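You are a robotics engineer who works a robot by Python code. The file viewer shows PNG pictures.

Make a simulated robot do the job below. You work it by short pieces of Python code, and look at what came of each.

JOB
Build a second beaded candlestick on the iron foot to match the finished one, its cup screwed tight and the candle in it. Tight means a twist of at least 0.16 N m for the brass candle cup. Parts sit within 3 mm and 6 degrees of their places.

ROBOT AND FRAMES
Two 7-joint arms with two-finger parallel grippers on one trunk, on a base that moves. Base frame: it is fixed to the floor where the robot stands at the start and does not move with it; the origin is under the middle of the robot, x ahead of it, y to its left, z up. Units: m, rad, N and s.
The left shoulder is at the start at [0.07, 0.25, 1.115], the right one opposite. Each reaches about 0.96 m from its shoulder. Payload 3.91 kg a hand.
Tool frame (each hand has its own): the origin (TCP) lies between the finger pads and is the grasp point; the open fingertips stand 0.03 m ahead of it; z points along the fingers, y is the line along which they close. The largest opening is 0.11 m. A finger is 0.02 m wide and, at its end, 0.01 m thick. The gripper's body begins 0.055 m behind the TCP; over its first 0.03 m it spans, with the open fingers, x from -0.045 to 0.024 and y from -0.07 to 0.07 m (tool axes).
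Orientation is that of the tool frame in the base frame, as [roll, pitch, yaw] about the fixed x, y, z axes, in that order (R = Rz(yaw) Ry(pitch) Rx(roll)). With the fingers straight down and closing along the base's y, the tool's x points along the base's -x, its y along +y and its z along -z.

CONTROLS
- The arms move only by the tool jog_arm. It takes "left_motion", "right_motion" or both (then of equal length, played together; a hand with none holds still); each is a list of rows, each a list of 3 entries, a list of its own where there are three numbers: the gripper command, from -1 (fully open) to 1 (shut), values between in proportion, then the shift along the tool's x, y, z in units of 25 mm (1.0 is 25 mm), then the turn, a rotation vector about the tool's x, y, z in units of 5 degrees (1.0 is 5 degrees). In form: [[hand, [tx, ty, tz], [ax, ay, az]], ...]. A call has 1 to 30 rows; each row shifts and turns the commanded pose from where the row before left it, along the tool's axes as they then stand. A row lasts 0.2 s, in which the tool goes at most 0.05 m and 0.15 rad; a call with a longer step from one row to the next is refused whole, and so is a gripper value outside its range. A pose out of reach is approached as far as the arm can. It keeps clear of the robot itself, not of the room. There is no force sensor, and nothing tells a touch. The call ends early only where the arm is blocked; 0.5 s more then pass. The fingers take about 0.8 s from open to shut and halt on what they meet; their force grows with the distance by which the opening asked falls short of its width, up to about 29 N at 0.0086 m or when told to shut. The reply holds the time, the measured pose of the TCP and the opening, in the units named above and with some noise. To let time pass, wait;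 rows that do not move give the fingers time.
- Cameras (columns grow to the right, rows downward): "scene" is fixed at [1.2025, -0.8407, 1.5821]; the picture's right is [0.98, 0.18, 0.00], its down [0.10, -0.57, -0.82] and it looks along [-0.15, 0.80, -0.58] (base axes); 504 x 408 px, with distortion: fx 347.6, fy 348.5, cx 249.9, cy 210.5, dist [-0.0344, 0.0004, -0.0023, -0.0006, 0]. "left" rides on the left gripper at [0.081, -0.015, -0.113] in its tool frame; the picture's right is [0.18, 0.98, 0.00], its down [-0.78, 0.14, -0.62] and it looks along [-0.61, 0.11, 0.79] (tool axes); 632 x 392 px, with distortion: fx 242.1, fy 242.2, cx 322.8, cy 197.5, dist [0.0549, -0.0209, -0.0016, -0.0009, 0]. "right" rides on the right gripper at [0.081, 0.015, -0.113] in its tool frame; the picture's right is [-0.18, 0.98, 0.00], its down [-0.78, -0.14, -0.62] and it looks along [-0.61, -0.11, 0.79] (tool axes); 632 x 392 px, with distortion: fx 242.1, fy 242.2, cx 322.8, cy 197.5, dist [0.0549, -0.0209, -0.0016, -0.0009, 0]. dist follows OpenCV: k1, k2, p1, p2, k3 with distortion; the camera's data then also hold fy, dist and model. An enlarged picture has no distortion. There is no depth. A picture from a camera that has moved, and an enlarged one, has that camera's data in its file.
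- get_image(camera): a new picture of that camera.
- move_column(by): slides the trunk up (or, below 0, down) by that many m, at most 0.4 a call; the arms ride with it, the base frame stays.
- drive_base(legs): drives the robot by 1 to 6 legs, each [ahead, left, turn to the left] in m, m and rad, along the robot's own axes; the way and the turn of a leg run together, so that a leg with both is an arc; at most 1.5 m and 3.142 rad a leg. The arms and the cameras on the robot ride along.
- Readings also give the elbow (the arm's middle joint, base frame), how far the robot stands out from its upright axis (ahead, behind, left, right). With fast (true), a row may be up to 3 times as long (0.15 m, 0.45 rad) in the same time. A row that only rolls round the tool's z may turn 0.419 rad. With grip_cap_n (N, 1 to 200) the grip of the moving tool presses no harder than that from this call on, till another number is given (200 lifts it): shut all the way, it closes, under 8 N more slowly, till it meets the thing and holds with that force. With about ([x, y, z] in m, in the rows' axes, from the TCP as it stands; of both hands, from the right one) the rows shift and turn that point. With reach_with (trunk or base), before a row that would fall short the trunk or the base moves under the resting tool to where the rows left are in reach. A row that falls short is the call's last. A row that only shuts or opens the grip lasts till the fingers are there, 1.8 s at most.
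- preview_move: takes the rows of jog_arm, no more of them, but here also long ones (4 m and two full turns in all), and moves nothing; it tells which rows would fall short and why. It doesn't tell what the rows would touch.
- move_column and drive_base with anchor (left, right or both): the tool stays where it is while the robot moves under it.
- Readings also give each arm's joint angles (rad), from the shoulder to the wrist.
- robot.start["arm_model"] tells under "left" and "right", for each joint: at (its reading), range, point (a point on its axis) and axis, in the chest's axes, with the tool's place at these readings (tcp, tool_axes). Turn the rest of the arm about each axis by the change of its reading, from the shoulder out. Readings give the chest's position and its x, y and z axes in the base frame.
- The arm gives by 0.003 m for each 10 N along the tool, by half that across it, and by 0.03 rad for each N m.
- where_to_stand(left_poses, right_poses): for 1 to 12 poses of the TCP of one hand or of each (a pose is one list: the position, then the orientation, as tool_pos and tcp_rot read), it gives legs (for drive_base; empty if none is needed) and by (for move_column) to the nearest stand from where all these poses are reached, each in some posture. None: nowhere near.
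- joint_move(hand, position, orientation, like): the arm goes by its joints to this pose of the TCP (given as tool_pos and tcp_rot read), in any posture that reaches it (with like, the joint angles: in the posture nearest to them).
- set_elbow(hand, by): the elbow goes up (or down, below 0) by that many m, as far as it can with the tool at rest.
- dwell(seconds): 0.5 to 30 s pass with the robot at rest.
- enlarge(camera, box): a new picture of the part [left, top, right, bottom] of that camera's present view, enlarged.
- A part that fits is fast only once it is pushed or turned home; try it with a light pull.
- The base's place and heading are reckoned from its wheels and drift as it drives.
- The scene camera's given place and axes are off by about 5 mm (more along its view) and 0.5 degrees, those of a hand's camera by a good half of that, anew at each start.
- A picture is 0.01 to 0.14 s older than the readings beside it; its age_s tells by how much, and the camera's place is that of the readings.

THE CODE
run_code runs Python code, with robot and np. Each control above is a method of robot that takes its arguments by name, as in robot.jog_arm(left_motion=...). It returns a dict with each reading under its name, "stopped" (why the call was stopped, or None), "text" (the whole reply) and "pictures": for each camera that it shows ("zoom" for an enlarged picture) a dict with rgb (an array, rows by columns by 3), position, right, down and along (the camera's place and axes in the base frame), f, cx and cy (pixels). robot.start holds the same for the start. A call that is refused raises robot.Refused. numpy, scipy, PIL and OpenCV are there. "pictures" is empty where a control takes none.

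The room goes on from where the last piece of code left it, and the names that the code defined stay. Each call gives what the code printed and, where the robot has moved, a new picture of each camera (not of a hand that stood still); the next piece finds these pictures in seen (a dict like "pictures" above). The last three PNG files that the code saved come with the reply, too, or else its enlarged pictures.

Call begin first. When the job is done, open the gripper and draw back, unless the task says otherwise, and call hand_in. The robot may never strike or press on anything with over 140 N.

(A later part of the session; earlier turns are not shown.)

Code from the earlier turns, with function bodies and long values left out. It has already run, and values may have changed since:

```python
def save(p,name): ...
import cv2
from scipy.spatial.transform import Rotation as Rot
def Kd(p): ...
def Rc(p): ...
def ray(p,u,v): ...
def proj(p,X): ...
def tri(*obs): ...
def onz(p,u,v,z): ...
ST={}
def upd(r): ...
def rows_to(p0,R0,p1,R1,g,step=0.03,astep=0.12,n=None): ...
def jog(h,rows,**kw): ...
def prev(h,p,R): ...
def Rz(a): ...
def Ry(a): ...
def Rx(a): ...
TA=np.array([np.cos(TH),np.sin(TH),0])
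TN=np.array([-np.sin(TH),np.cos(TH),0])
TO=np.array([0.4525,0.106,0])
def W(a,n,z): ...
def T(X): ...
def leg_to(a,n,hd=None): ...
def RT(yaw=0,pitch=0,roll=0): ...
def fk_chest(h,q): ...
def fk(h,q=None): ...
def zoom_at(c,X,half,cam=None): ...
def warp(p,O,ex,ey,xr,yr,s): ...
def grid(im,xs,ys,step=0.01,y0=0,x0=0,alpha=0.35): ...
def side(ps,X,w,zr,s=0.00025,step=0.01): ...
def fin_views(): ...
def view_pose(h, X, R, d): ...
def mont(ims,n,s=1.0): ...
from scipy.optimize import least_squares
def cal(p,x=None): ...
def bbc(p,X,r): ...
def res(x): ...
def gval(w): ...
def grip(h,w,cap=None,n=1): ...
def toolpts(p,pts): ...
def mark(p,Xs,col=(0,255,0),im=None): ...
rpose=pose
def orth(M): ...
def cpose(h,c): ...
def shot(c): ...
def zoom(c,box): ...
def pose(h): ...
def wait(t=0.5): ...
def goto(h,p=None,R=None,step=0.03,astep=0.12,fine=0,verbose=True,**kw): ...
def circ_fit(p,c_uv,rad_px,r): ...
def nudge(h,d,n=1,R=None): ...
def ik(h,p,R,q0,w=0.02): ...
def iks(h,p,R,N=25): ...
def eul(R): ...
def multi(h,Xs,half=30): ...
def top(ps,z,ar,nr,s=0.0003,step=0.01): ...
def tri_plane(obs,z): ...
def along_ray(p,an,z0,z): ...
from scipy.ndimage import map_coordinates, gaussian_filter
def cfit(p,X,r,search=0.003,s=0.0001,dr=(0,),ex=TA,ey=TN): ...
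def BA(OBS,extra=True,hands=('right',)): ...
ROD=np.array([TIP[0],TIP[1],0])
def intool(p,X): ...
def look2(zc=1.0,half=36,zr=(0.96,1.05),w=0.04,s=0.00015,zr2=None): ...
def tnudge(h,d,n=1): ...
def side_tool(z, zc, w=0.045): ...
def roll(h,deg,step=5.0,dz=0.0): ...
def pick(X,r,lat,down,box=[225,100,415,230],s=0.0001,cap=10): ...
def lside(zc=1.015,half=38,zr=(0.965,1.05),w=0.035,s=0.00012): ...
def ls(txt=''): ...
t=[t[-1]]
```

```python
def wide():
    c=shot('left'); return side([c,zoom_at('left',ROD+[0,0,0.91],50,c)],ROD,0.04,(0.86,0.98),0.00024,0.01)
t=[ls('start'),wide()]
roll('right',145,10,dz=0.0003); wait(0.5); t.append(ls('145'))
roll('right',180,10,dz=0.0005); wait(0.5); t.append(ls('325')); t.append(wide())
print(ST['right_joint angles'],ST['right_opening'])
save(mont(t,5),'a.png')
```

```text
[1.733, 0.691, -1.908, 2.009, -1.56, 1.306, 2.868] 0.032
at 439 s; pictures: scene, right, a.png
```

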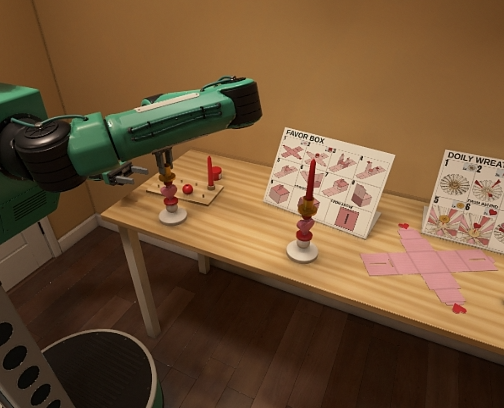

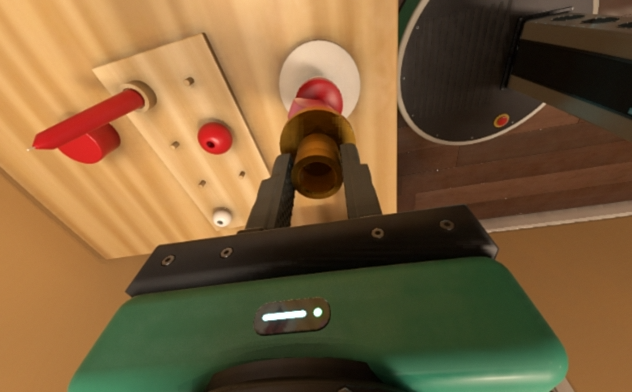

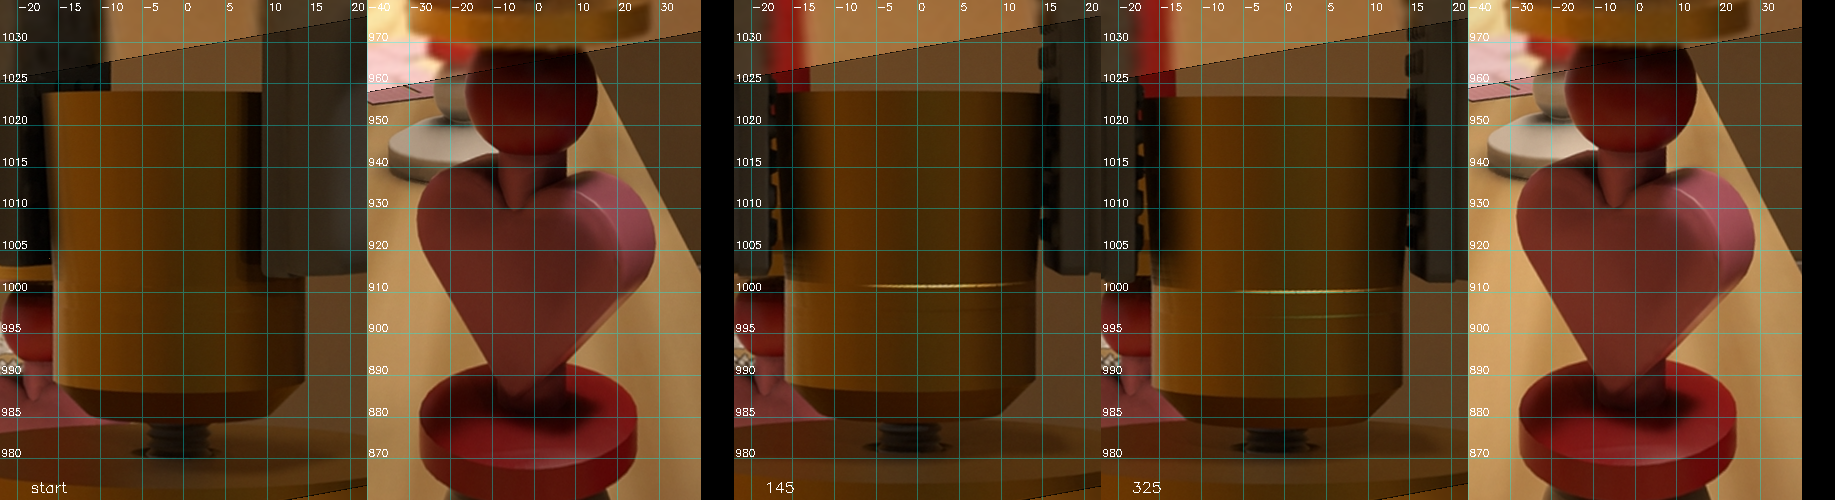

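```python
grip('right',0.046); wait(0.5); t=[ls('released')]
roll('right',-325,20); wait(0.5); print(ST['right_joint angles'])
z=zoom('right',[225,100,415,230]); Xc,rr,sc_,o=cfit(z,ROD+[0,0,1.0225],0.0166,s=0.00015); print(intool(z,Xc)*1000)
t.append(ls('back'))
grip('right',0.0,cap=15); wait(1.0); t.append(ls('gripped'))
roll('right',325,10,dz=0.0013); wait(0.5); t.append(ls('650')); t.append(wide())
print(ST['right_joint angles'],ST['right_opening'])
save(mont(t,5),'a.png')
```

```text
right opening 0.0462
[1.702, 0.698, -1.876, 2.005, -1.573, 1.326, -2.808]
[-1.1077  0.5346  7.5153]
right opening 0.0322
[1.698, 0.698, -1.873, 2.005, -1.573, 1.33, 2.866] 0.032
at 455 s; pictures: scene, a.png
```

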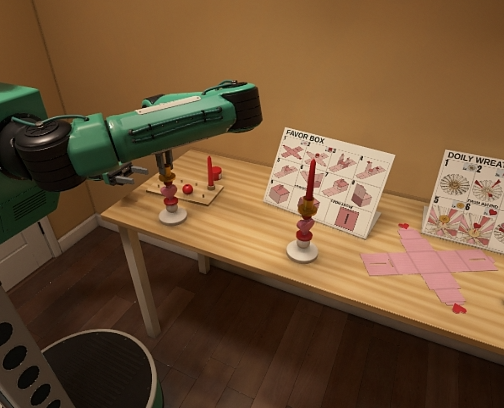

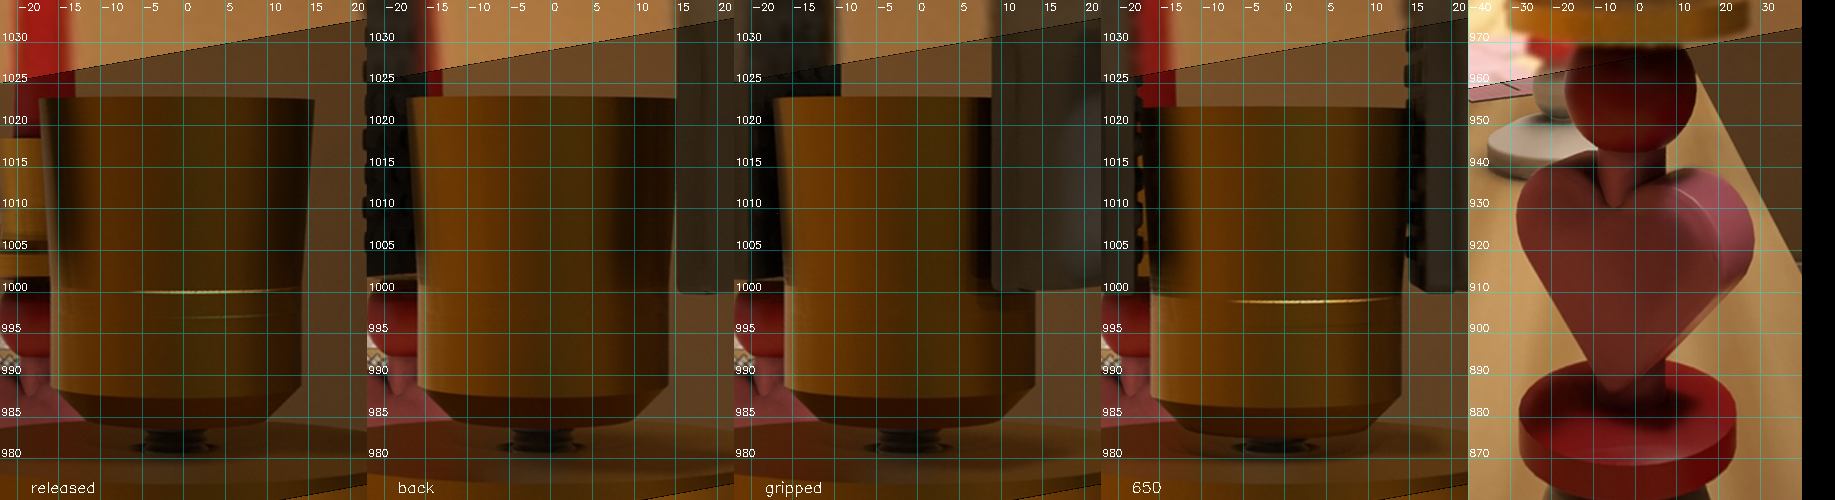

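```python
def rewind(deg=325):
    grip('right',0.046); wait(0.5); roll('right',-deg,20); wait(0.5)
rewind(); grip('right',0.0,cap=15); wait(1.0); t=[ls('gripped')]
roll('right',325,10,dz=0.0011); wait(0.5); t.append(ls('975')); t.append(wide())
print(ST['right_joint angles'],ST['right_opening'])
rewind()
c=shot('left'); z=zoom_at('left',ROD+[0,0,0.985],33,c)
save(mont(t,5),'a.png'); save(side([c,z],ROD,0.03,(0.965,1.0),0.00006,0.005),'b.png')
```

```text
right opening 0.0461
right opening 0.032
[1.682, 0.698, -1.868, 2.004, -1.59, 1.328, 2.866] 0.032
right opening 0.0461
at 475 s; pictures: scene, right, a.png, b.png
```

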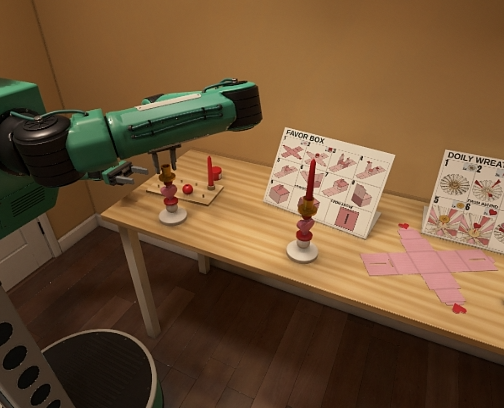

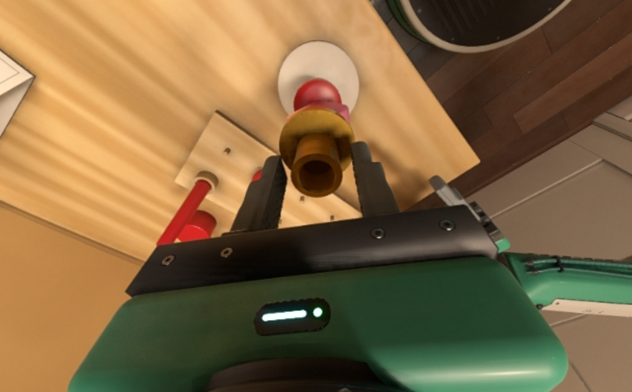

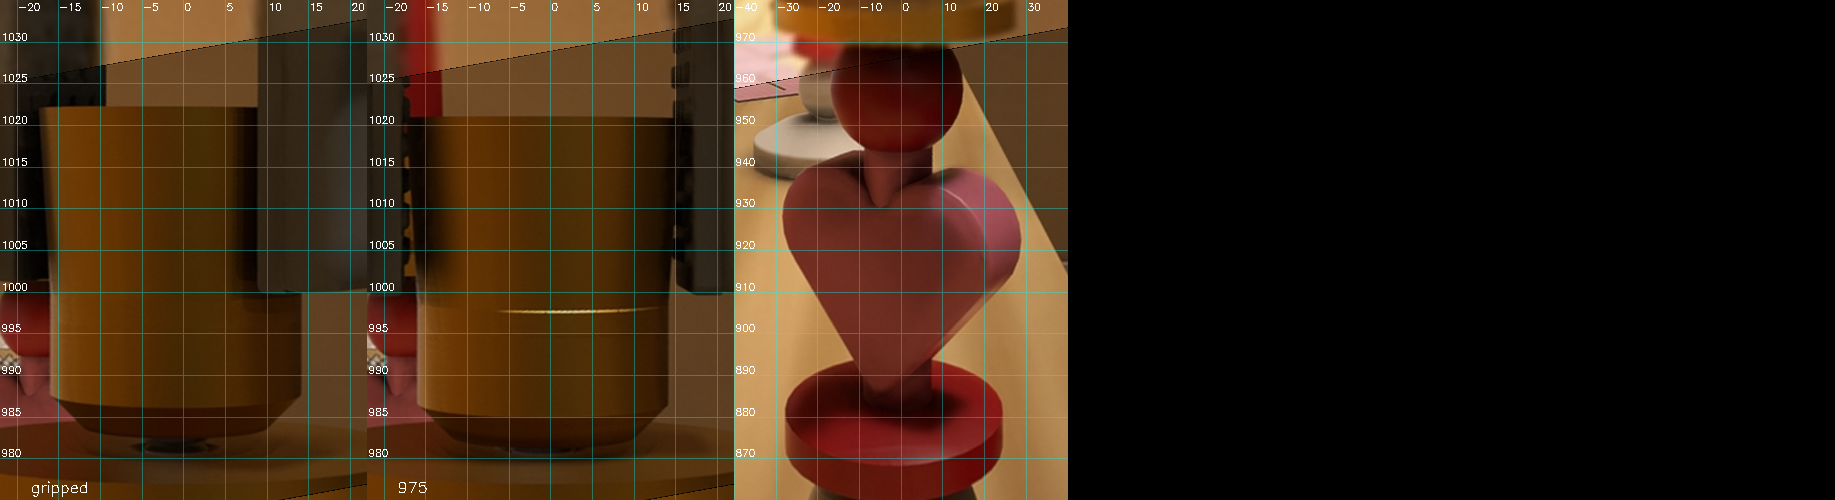

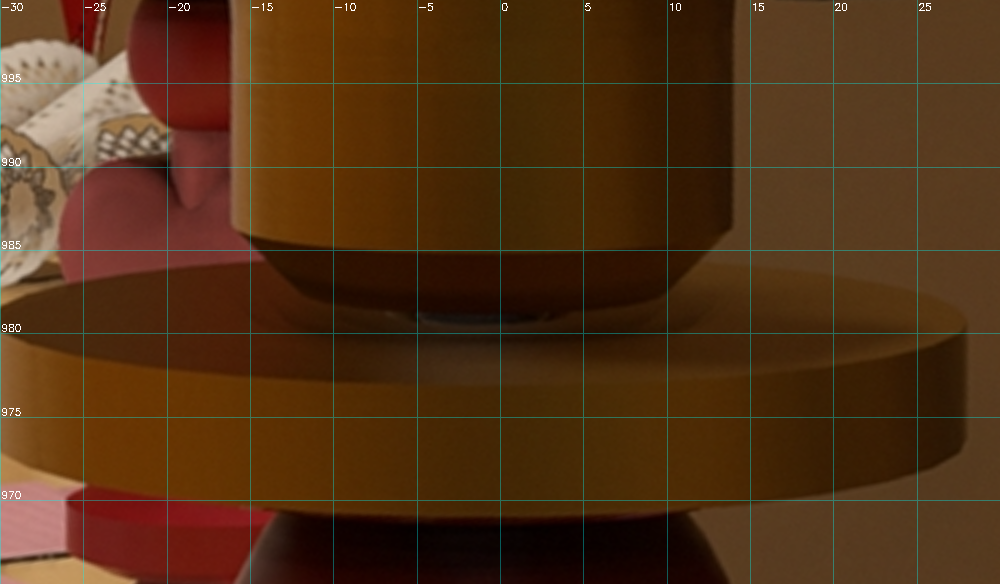

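```python
LF=RT(-90,60,180)
LFP=ROD-0.019*TA+[0,0,0.8285]
print(prev('left',LFP,LF))
grip('left',0.11)
goto('left',LFP-LF@[0,0,0.11],LF)
goto('left',LFP-LF@[0,0,0.05],LF,step=0.015); wait(0.8)
z=zoom('left',[200,60,460,230])
Xc,rr,sc_,o=cfit(z,ROD+[0,0,0.817],0.051,search=0.005,s=0.0003,dr=np.arange(-0.001,0.0015,0.0005)); print(T(Xc),rr,intool(z,Xc)*1000)
save(mont([z['rgb'],o],2),'a.png'); print(ST['left_joint angles'])
```

```text
every row is in reach
left opening 0.1097
left at T [0.1551 0.1111 0.8843] err mm [0.99 0.04 0.84] deg [ 0.05 -0.46 -0.01] open 0.1097
left at T [0.2062 0.1104 0.8509] err mm [ 0.11 -0.7  -2.55] deg [-0.02  0.02  0.04] open 0.1097
[0.2693 0.112  0.817 ] 0.052 [ 2.0433 -1.3473 71.7619]
[1.0, 0.443, -1.651, 1.595, -1.283, 0.374, -0.962]
at 480 s; pictures: scene, left, a.png
```

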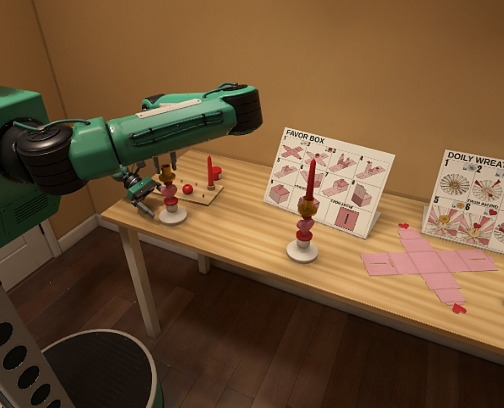

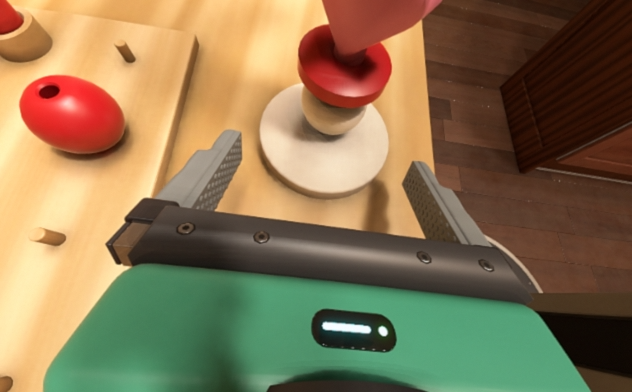

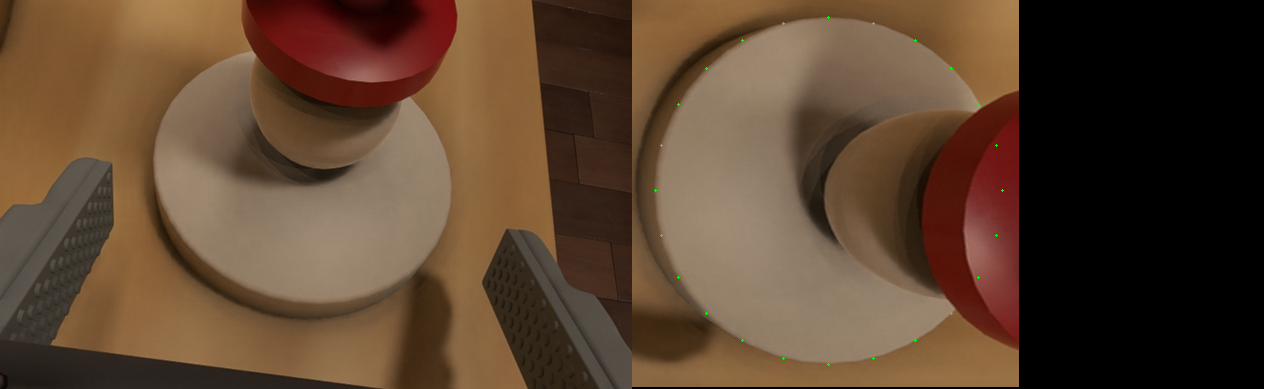

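```python
tnudge('left',[0.0025,-0.0012,0.01],2); tnudge('left',[0,0,0.026],6); wait(0.8)
z=zoom('left',[190,70,470,243])
Xc,rr,sc_,o=cfit(z,ROD+[0,0,0.817],0.052,search=0.005,s=0.0003); print(T(Xc),rr,intool(z,Xc)*1000,T(z['tp']))
im,xs,ys=warp(z,z['tp']*[1,1,0]+[0,0,0.817],-TN,TA,(-0.08,0.08),(-0.03,0.09),0.0002)
save(grid(im,xs,ys,0.01),'a.png'); save(zoom('scene',[130,180,200,235]),'b.png')
```

```text
[0.2687 0.1108 0.817 ] 0.052 [-0.5866 -0.6888 36.1008] [0.2377 0.1101 0.8356]
at 483 s; pictures: scene, left, a.png, b.png
```

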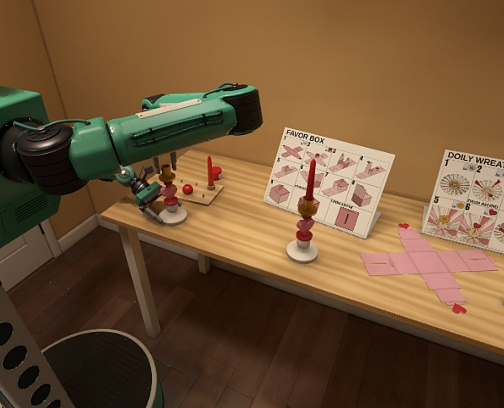

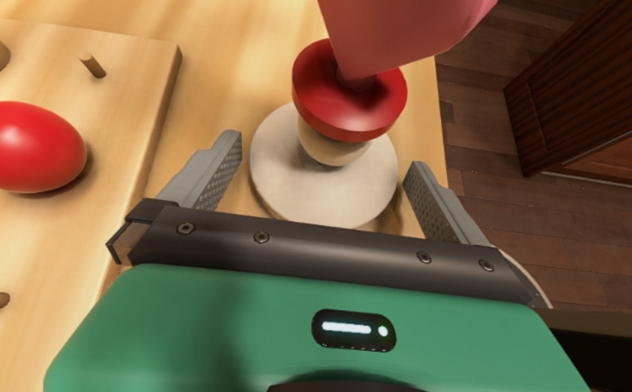

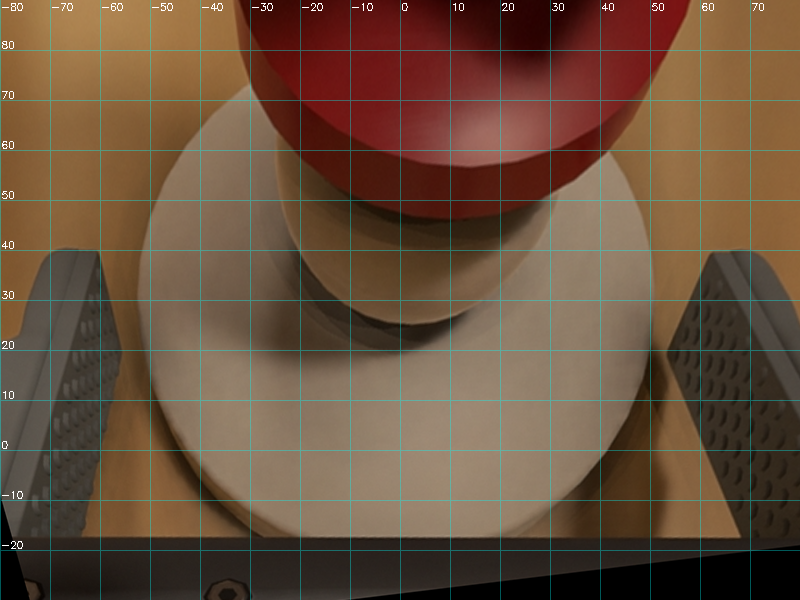

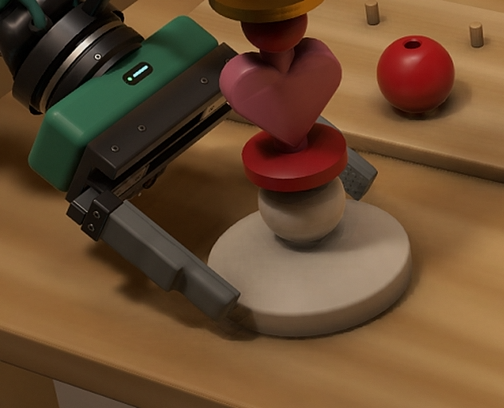

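```python
tnudge('left',[0.0005,0,0.0145],4); wait(0.8)
def footview():
    z=zoom('left',[190,70,470,243])
    im,xs,ys=warp(z,ROD+[0,0,0.817],-TN,TA,(-0.08,0.08),(-0.05,0.05),0.00025); return grid(im,xs,ys,0.01)
a=footview(); s1=zoom('scene',[130,180,200,235])['rgb']
grip('left',0.0,cap=25); wait(1.5); print(ST['left_opening'])
b=footview(); s2=zoom('scene',[130,180,200,235])['rgb']
save(mont([a,b,s1,s2],2),'a.png')
z=zoom('right',[225,100,415,230]); Xc,rr,sc_,o=cfit(z,z['tp']+z['tR']@[0,0,0.007],0.0166,s=0.00015,dr=(-0.0003,0,0.0003)); print('cup in right tool',intool(z,Xc)*1000,rr,T(z['tp']))
save(z,'b.png')
```

```text
left opening 0.102
0.102
cup in right tool [0.8455 0.6911 7.0063] 0.0163 [0.2681 0.1113 1.0298]
at 488 s; pictures: scene, left, a.png, b.png
```

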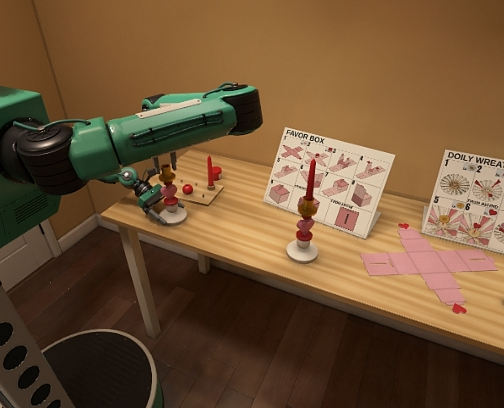

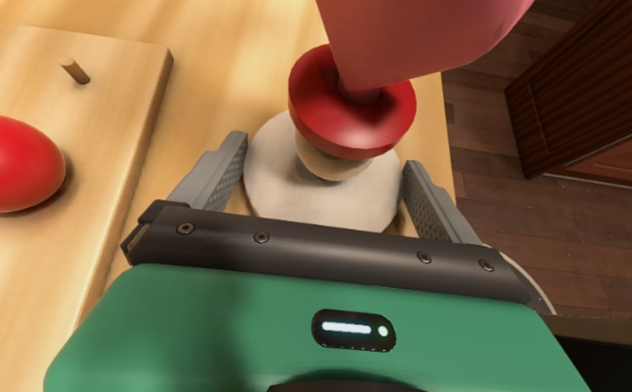

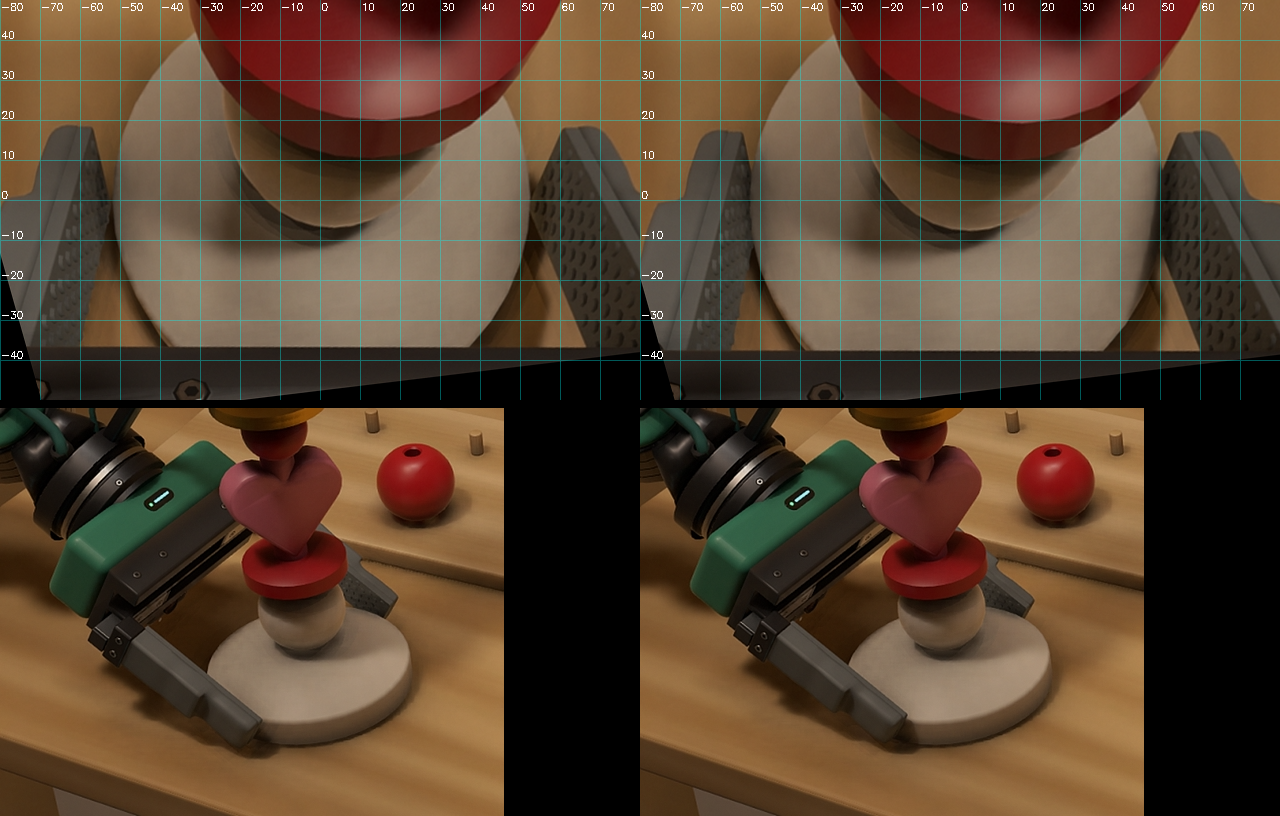

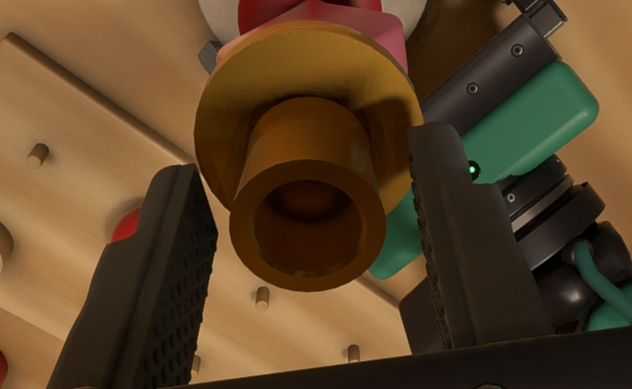

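```python
def yawof(R): x=R[:,0]; return np.arctan2(x[1],x[0])
def yaws(): return np.array([yawof(pose('right')[1]),yawof(rpose('right')[1]),yawof(fk('right')[1])])
def wrap(a): return (a+np.pi)%(2*np.pi)-np.pi
def stepturn(steps,y0=None,cum=0.0,pitch=0.00125,rate=5,stop=None):
    y0=yaws() if y0 is None else y0; log=[]
    for d in steps:
        roll('right',d,rate,dz=pitch*d/360); wait(0.6); cum+=d
        lag=wrap(yaws()-y0+np.radians(cum)); log.append((cum,*lag*1000))
        print('%6.1f lag mrad'%cum,(lag*1000).round(1),ST['right_opening'],ST['left_opening'])
        if stop and lag.mean()>stop: break
    return y0,cum,np.array(log)
grip('right',0.0,cap=15); wait(1.2)
y0,cum,log=stepturn([25]*13,stop=0.008)
print(ST['right_joint angles'])
save(zoom('scene',[135,150,215,230]),'a.png')
```

```text
right opening 0.0321
  25.0 lag mrad [2.4 3.3 1.3] 0.0321 0.102
  50.0 lag mrad [-2.3 -3.3 -3.6] 0.0321 0.102
  75.0 lag mrad [-2.  -1.  -4.5] 0.0321 0.102
 100.0 lag mrad [-0.6  1.3 -1.9] 0.0321 0.102
 125.0 lag mrad [1.7 3.7 0.5] 0.0321 0.102
 150.0 lag mrad [ 0.3 -2.2 -1.9] 0.0321 0.102
 175.0 lag mrad [-2.5 -2.9 -6.3] 0.0321 0.102
 200.0 lag mrad [ 0.1 -2.5 -3. ] 0.0321 0.102
 225.0 lag mrad [ 0.9  0.8 -0.7] 0.0321 0.102
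 250.0 lag mrad [ 0.4  0.1 -2.3] 0.0321 0.102
 275.0 lag mrad [4.8 3.5 2.6] 0.0321 0.102
 300.0 lag mrad [-3.6 -5.2 -6.8] 0.0321 0.102
 325.0 lag mrad [ 3.9  2.1 -0. ] 0.0321 0.102
[1.703, 0.702, -1.861, 2.011, -1.566, 1.342, 2.862]
at 515 s; pictures: scene, right, a.png
```

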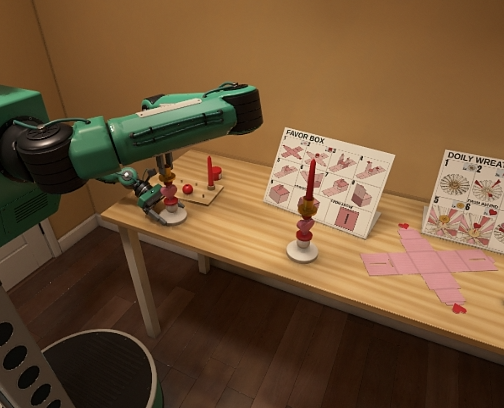

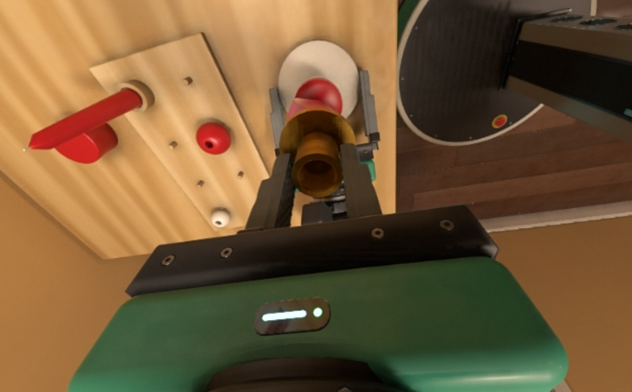

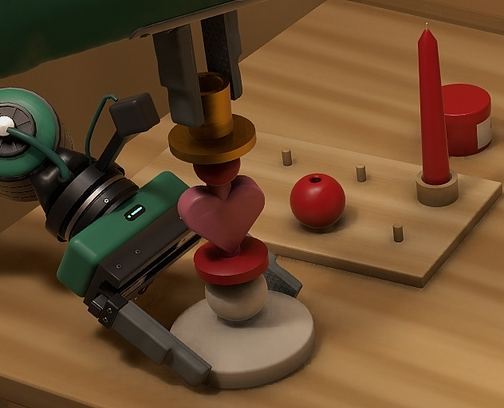

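```python
def avgshot(h='right',n=3):
    ps=[shot(h) for i in range(n)]; p=dict(ps[-1]); p['g']=np.mean([cv2.cvtColor(q['rgb'],cv2.COLOR_RGB2GRAY).astype(np.float32) for q in ps],0); return p
GM=np.zeros((392,632),np.uint8)
cv2.fillPoly(GM,[np.array([(0,0),(632,0),(632,300),(560,290),(515,195),(410,195),(400,130),(235,140),(222,215),(140,235),(110,290),(0,300)])],255)
def relmotion(A,B,show=False):
    # small rigid motion of the right camera between two pictures, from the table's texture
    vv,uu=np.mgrid[0:392,0:632]; K,d=Kd(A)
    xy=cv2.undistortPoints(np.stack([uu,vv],-1).reshape(-1,1,2).astype(np.float32),K,d)[:,0]
    Wd=np.c_[xy,np.ones(len(xy))]@Rc(A).T; t=(0.812-A['position'][2])/np.minimum(Wd[:,2],-1e-3); X=A['position']+Wd*t[:,None]
    a=(X-TO)@TA; n=(X-TO)@TN
    m=(a>0.02)&(a<0.65)&(n>0.02)&(n<0.55)&(np.hypot(a-0.268,n-0.111)>0.085)&~((a<0.268)&(n<0.205))
    m=m.reshape(392,632)&(GM>0); m[:6]=0;m[:,:6]=0;m[:,-6:]=0
    def pre(g): g=np.log(g+10); return gaussian_filter(g,1.0)-gaussian_filter(g,6)
    ga,gb=pre(A['g']),pre(B['g']); Xs=X[m.ravel()][::2]; ia=ga[m][::2]
    c=A['tp']
    def f(x):
        Y=(Xs-c)@Rot.from_rotvec(x[3:6]).as_matrix()+c-x[:3]
        Z=(Y-A['position'])@np.linalg.inv(Rc(A)).T; px=Z[:,0]/Z[:,2]; py=Z[:,1]/Z[:,2]; r2=px*px+py*py; k=1+d[0]*r2+d[1]*r2*r2
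        u=K[0,0]*(px*k+2*d[2]*px*py+d[3]*(r2+2*px*px))+K[0,2]; v=K[1,1]*(py*k+d[2]*(r2+2*py*py)+2*d[3]*px*py)+K[1,2]
        return map_coordinates(gb,[v,u],order=3,mode='nearest')-ia
    s=least_squares(f,np.zeros(6)+1e-5,x_scale=1e-3,diff_step=None,loss='soft_l1',f_scale=0.01)
    print('moved mm',(s.x[:3]*1000).round(2),'turned mrad',(s.x[3:]*1000).round(2),'px',m.sum(),'rms',np.sqrt(np.mean(s.fun**2)).round(4))
    if show: save((A['rgb']*(0.4+0.6*m[...,None])).astype(np.uint8),'m.png')
    return s.x
A=avgshot(); ya=yaws()
grip('right',0.046); wait(1.0); B=avgshot(); print(wrap(yaws()-ya)*1000)
x=relmotion(A,B,True)
roll('right',-325,20); wait(0.5)
save(zoom('scene',[145,155,195,200]),'a.png')
```

```text
right opening 0.0461
[-4.9592 -5.     -1.8798]
moved mm [0.35 0.3  0.99] turned mrad [ 0.79 -0.76 -3.35] px 50272 rms 0.0062
at 522 s; pictures: scene, right, m.png, a.png
```

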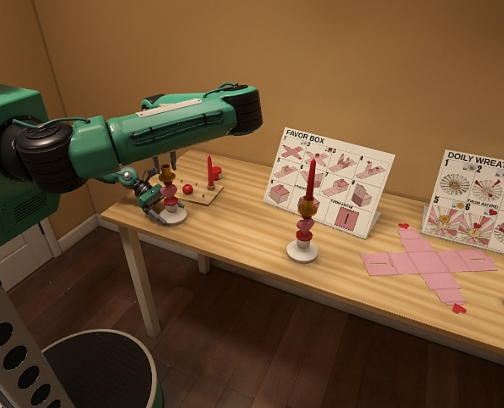

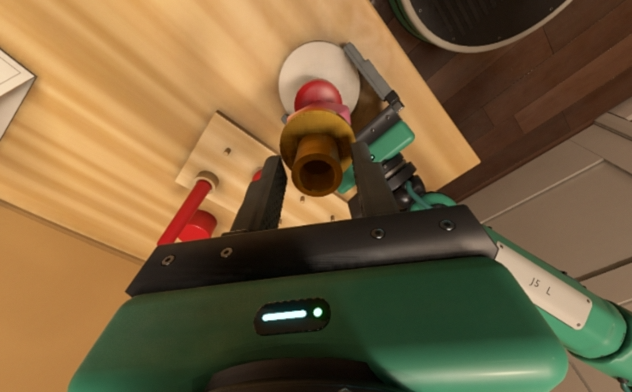

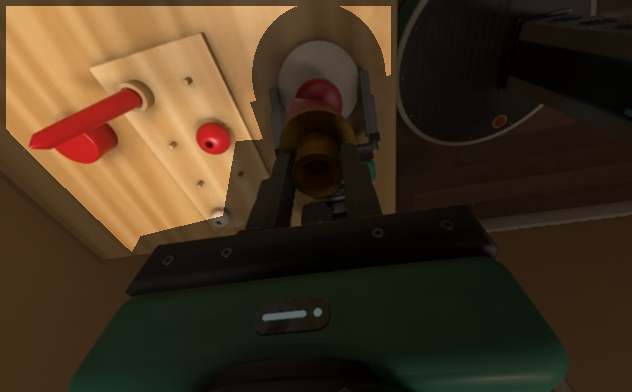

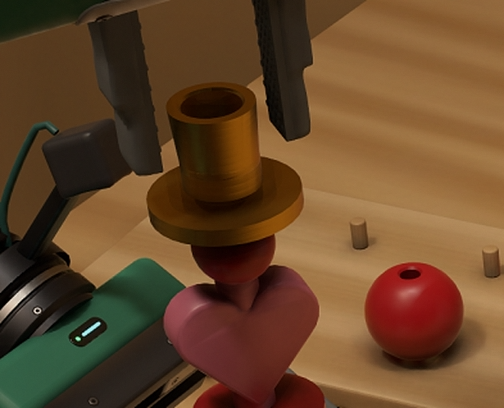

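```python
wait(1.0)
A=avgshot(); grip('right',0.052); wait(1.0); B=avgshot(); print('open-open'); relmotion(A,B)
grip('right',0.0,cap=15); wait(1.5); C=avgshot(); print('close'); relmotion(B,C)
grip('right',0.046); wait(1.0); D=avgshot(); print('release'); relmotion(C,D,True)
```

```text
right opening 0.0522
open-open
moved mm [-0.24  0.53  0.19] turned mrad [-1.13  0.87  0.32] px 50981 rms 0.0035
right opening 0.032
close
moved mm [ 0.12 -0.24  0.08] turned mrad [-1.19 -2.41 -0.44] px 51102 rms 0.0043
right opening 0.0461
release
moved mm [-0.1  -0.22 -0.23] turned mrad [-0.47  0.12 -0.08] px 51078 rms 0.003
at 529 s; pictures: scene, m.png
```

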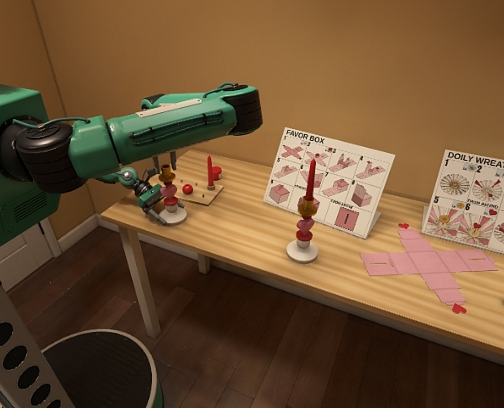

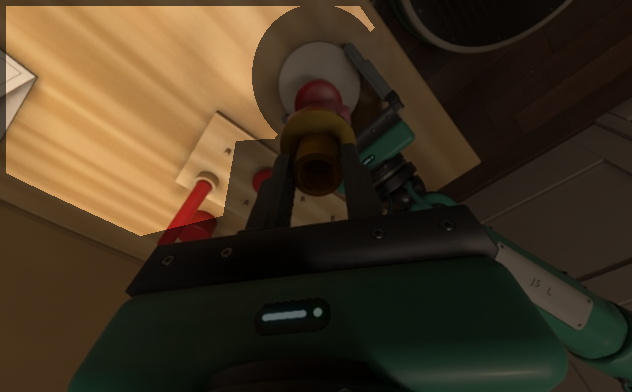

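```python
roll('right',15,3); wait(1.5); A=avgshot(); grip('right',0.052); wait(1.0); B=avgshot(); print('control'); relmotion(A,B)
def tighten(deg,cap,back=True):
    grip('right',0.0,cap=cap); wait(1.5); w=ST['right_opening']
    roll('right',deg,3,dz=0); wait(1.5); A=avgshot(); w2=ST['right_opening']
    grip('right',0.046); wait(1.0); B=avgshot(); print('turn',deg,'cap',cap,w,w2); x=relmotion(A,B)
    print('   => twist about %.3f N m'%(-x[5]/0.03)); return x
L0=zoom('left',[250,0,470,136])
for k in range(2): tighten(15,15)
L1=zoom('left',[250,0,470,136])
save(mont([L0['rgb'],L1['rgb']],2),'a.png'); print(ST['right_joint angles'])
```

```text
right opening 0.0522
control
moved mm [-0.03  0.12 -0.07] turned mrad [-0.64  0.31 -0.01] px 53775 rms 0.0032
right opening 0.0312
right opening 0.0459
turn 15 cap 15 0.0311 0.0311
moved mm [-0.18 -0.14 -0.1 ] turned mrad [-1.03  0.21 -0.34] px 51224 rms 0.0029
   => twist about 0.011 N m
right opening 0.031
right opening 0.0459
turn 15 cap 15 0.031 0.031
moved mm [-0.53  1.09  1.18] turned mrad [ -2.14   1.38 -10.23] px 48545 rms 0.0055
   => twist about 0.341 N m
[1.684, 0.7, -1.848, 2.005, -1.574, 1.349, -2.021]
at 548 s; pictures: scene, right, a.png
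```

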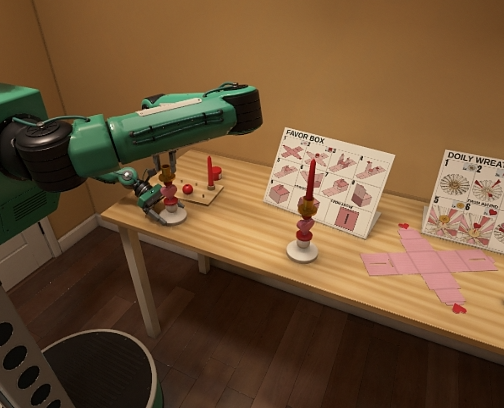

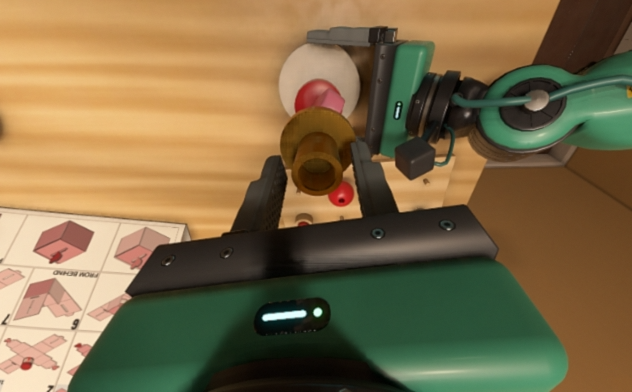

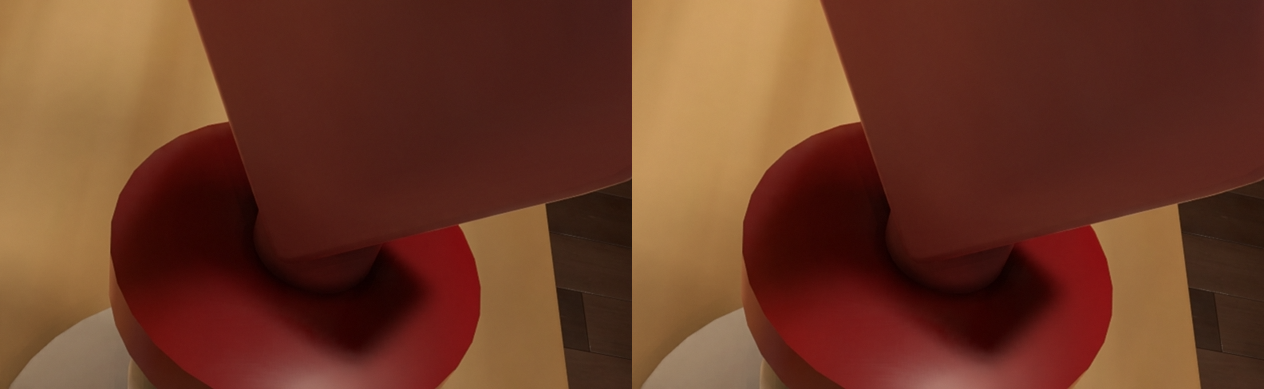

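```python
def cupview(): return zoom('right',[265,100,370,200])['rgb']
c0=cupview()
x=tighten(4,15); c1=cupview()
x=tighten(4,15); c2=cupview()
L2=zoom('left',[250,0,470,136])
save(mont([c0,c1,c2,L2['rgb']],2),'a.png')
```

```text
right opening 0.0307
right opening 0.0458
turn 4 cap 15 0.0306 0.0306
moved mm [ 0.46 -0.71  0.01] turned mrad [0.2  1.16 0.62] px 46923 rms 0.003
   => twist about -0.021 N m
right opening 0.031
right opening 0.046
turn 4 cap 15 0.031 0.031
moved mm [ 0.37 -0.92 -1.59] turned mrad [0.95 0.38 1.16] px 43513 rms 0.0048
   => twist about -0.039 N m
at 561 s; pictures: scene, right, a.png
```

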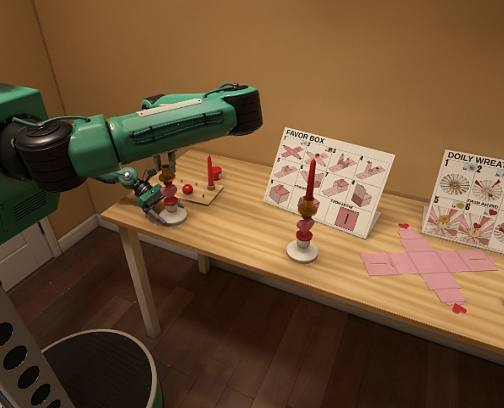

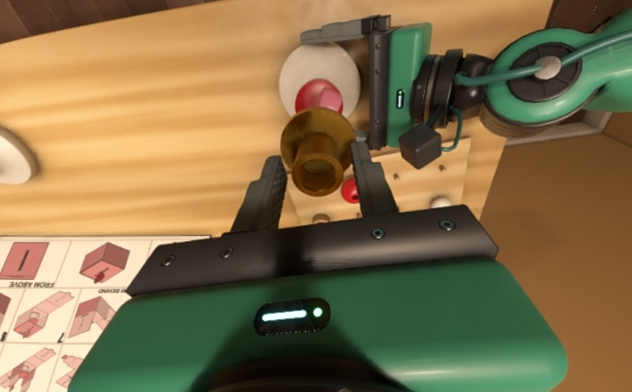

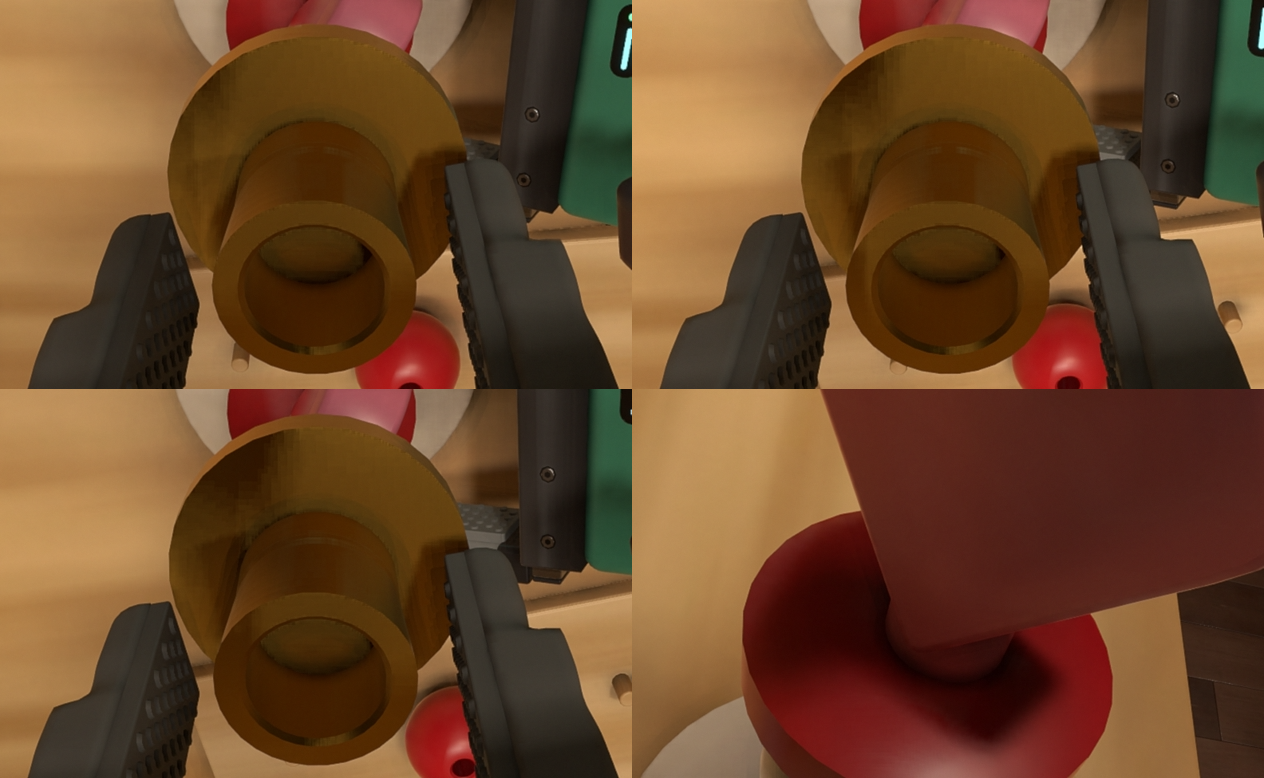

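```python
def rimpolar(zt=0.0105,n=2):
    zs=[zoom('right',[266,141,371,206]) for i in range(n)]; z=dict(zs[0]); z['rgb']=np.mean([q['rgb'] for q in zs],0).astype(np.float32)
    zz=dict(z,rgb=z['rgb'].astype(np.uint8))
    ex,ey=-z['tR'][:,1],-z['tR'][:,0]
    Xc,rr,sc_,o=cfit(zz,z['tp']+z['tR']@[-0.001,0,zt],0.0166,s=0.0001,dr=(-0.0002,0,0.0002),ex=ex,ey=ey)
    th=np.linspace(0,2*np.pi,1440,endpoint=False); rs=np.arange(0.0095,0.018,0.00002)
    P=Xc+(rs[:,None,None]*(np.cos(th)[None,:,None]*ex+np.sin(th)[None,:,None]*ey))
    uv=proj(z,P.reshape(-1,3)).reshape(len(rs),len(th),2).astype(np.float32)
    return cv2.remap(z['rgb'],uv[...,0],uv[...,1],cv2.INTER_CUBIC),rs,th,rr,zz,intool(z,Xc)
pol,rs,th,rr,zz,ct=rimpolar(); print(rr,ct*1000)
v=np.clip(pol*2.2,0,255).astype(np.uint8); save(v,'a.png'); save(cv2.resize(np.clip(zz['rgb']*1.8,0,255).astype(np.uint8),None,fx=2,fy=2,interpolation=cv2.INTER_CUBIC),'b.png')
```

```text
0.0166 [-0.8  0.4 10.5]
at 561 s; pictures: a.png, b.png
```

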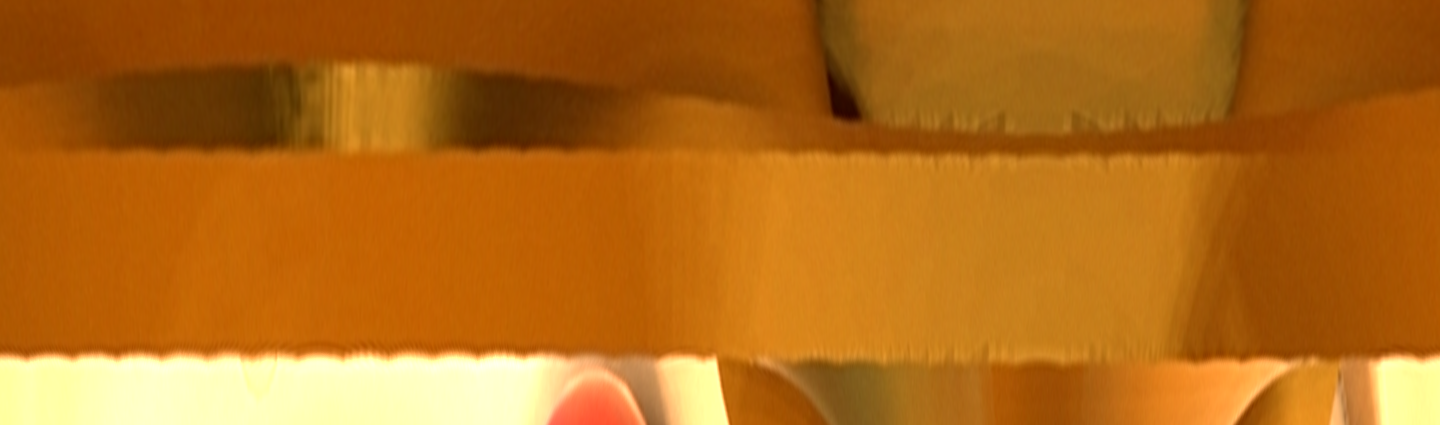

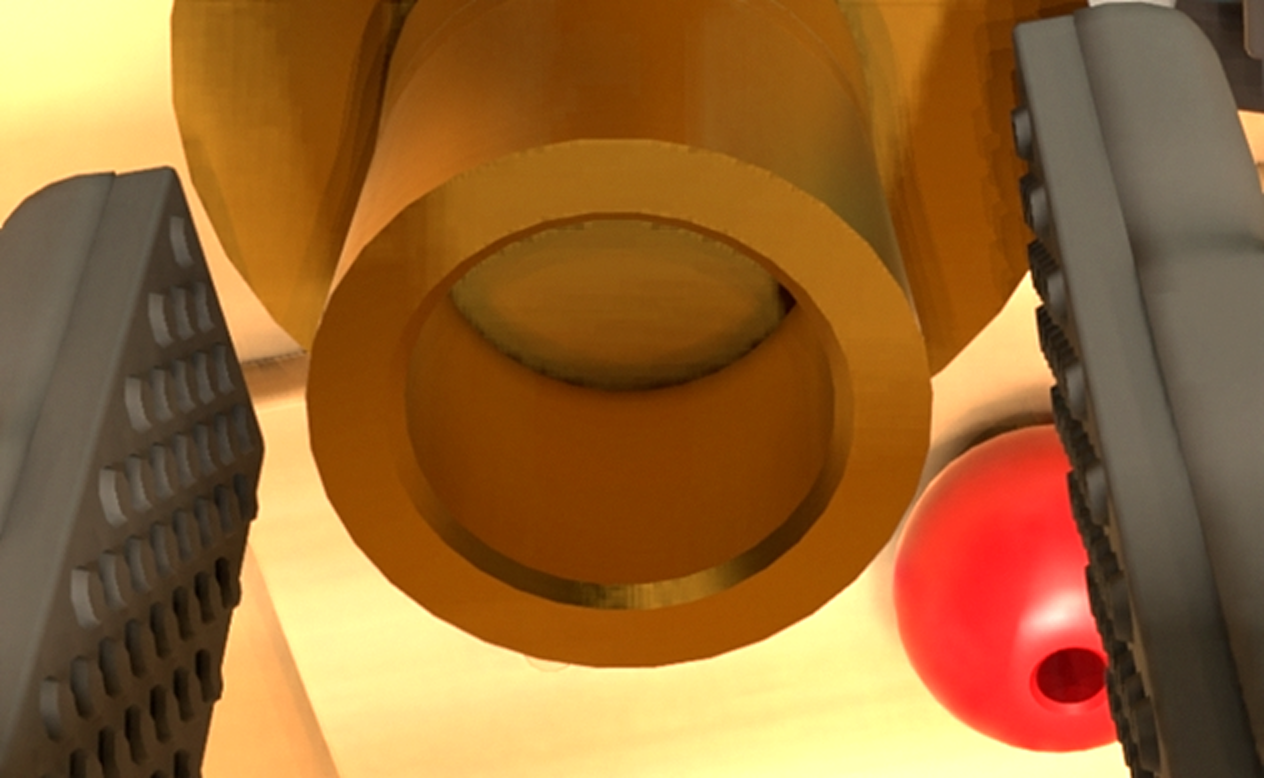

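```python
def edge(pol,rs,r0,w=0.0004):
    f=gaussian_filter(np.log(pol+10),(2,1.5,0)); g=np.linalg.norm(np.gradient(f,axis=0),axis=-1)
    m=(rs>r0-w)&(rs<r0+w); gg=g[m]**3; return (gg*rs[m][:,None]).sum(0)/gg.sum(0), g[m].max(0)
def phase(N=28,scan=False):
    pol,rs,th,rr,zz,ct=rimpolar(n=1)
    e,wt=edge(pol,rs,rr); m=(th>np.radians(25))&(th<np.radians(155))
    e=e-gaussian_filter(e,30,mode='wrap'); e=np.clip(e,-0.00012,0.00012)
    if scan:
        for n in range(20,40,2): print(n,round(abs(np.mean(e[m]*np.exp(1j*n*th[m])))*1e6,1),end='; ')
    c=np.mean(e[m]*np.exp(1j*N*th[m])); return np.degrees(np.angle(c))/N,abs(c)*1e6
print(phase(scan=True)); print(phase())
grip('right',0.0,cap=15); wait(1.5); print('gripped',phase())
for k in range(6):
    roll('right',4,2); wait(0.8); print(4*(k+1),phase(),ST['right_opening'])
```

```text
20 2.2; 22 1.0; 24 0.9; 26 1.1; 28 3.4; 30 6.2; 32 16.1; 34 4.0; 36 3.6; 38 2.2; (np.float64(0.8247191493570606), np.float64(3.3685972181421833))
(np.float64(0.741992658289776), np.float64(3.665669713418718))
right opening 0.0312
gripped (np.float64(-0.10481804925838363), np.float64(4.5074396385859545))
4 (np.float64(0.21511014705935547), np.float64(3.777237566638007)) 0.0308
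8 (np.float64(0.6457473069675237), np.float64(3.8501061584342366)) 0.0308
12 (np.float64(1.1006173024237005), np.float64(2.735581182216371)) 0.0308
16 (np.float64(0.31164113726176784), np.float64(3.2184696623595426)) 0.0308
20 (np.float64(0.19419981096260994), np.float64(2.9660446188584078)) 0.0308
24 (np.float64(0.633147709765242), np.float64(3.4465195650310485)) 0.0308
at 573 s; pictures: scene, right, 1186_zoom.png, 1189_zoom.png, 1192_zoom.png
```

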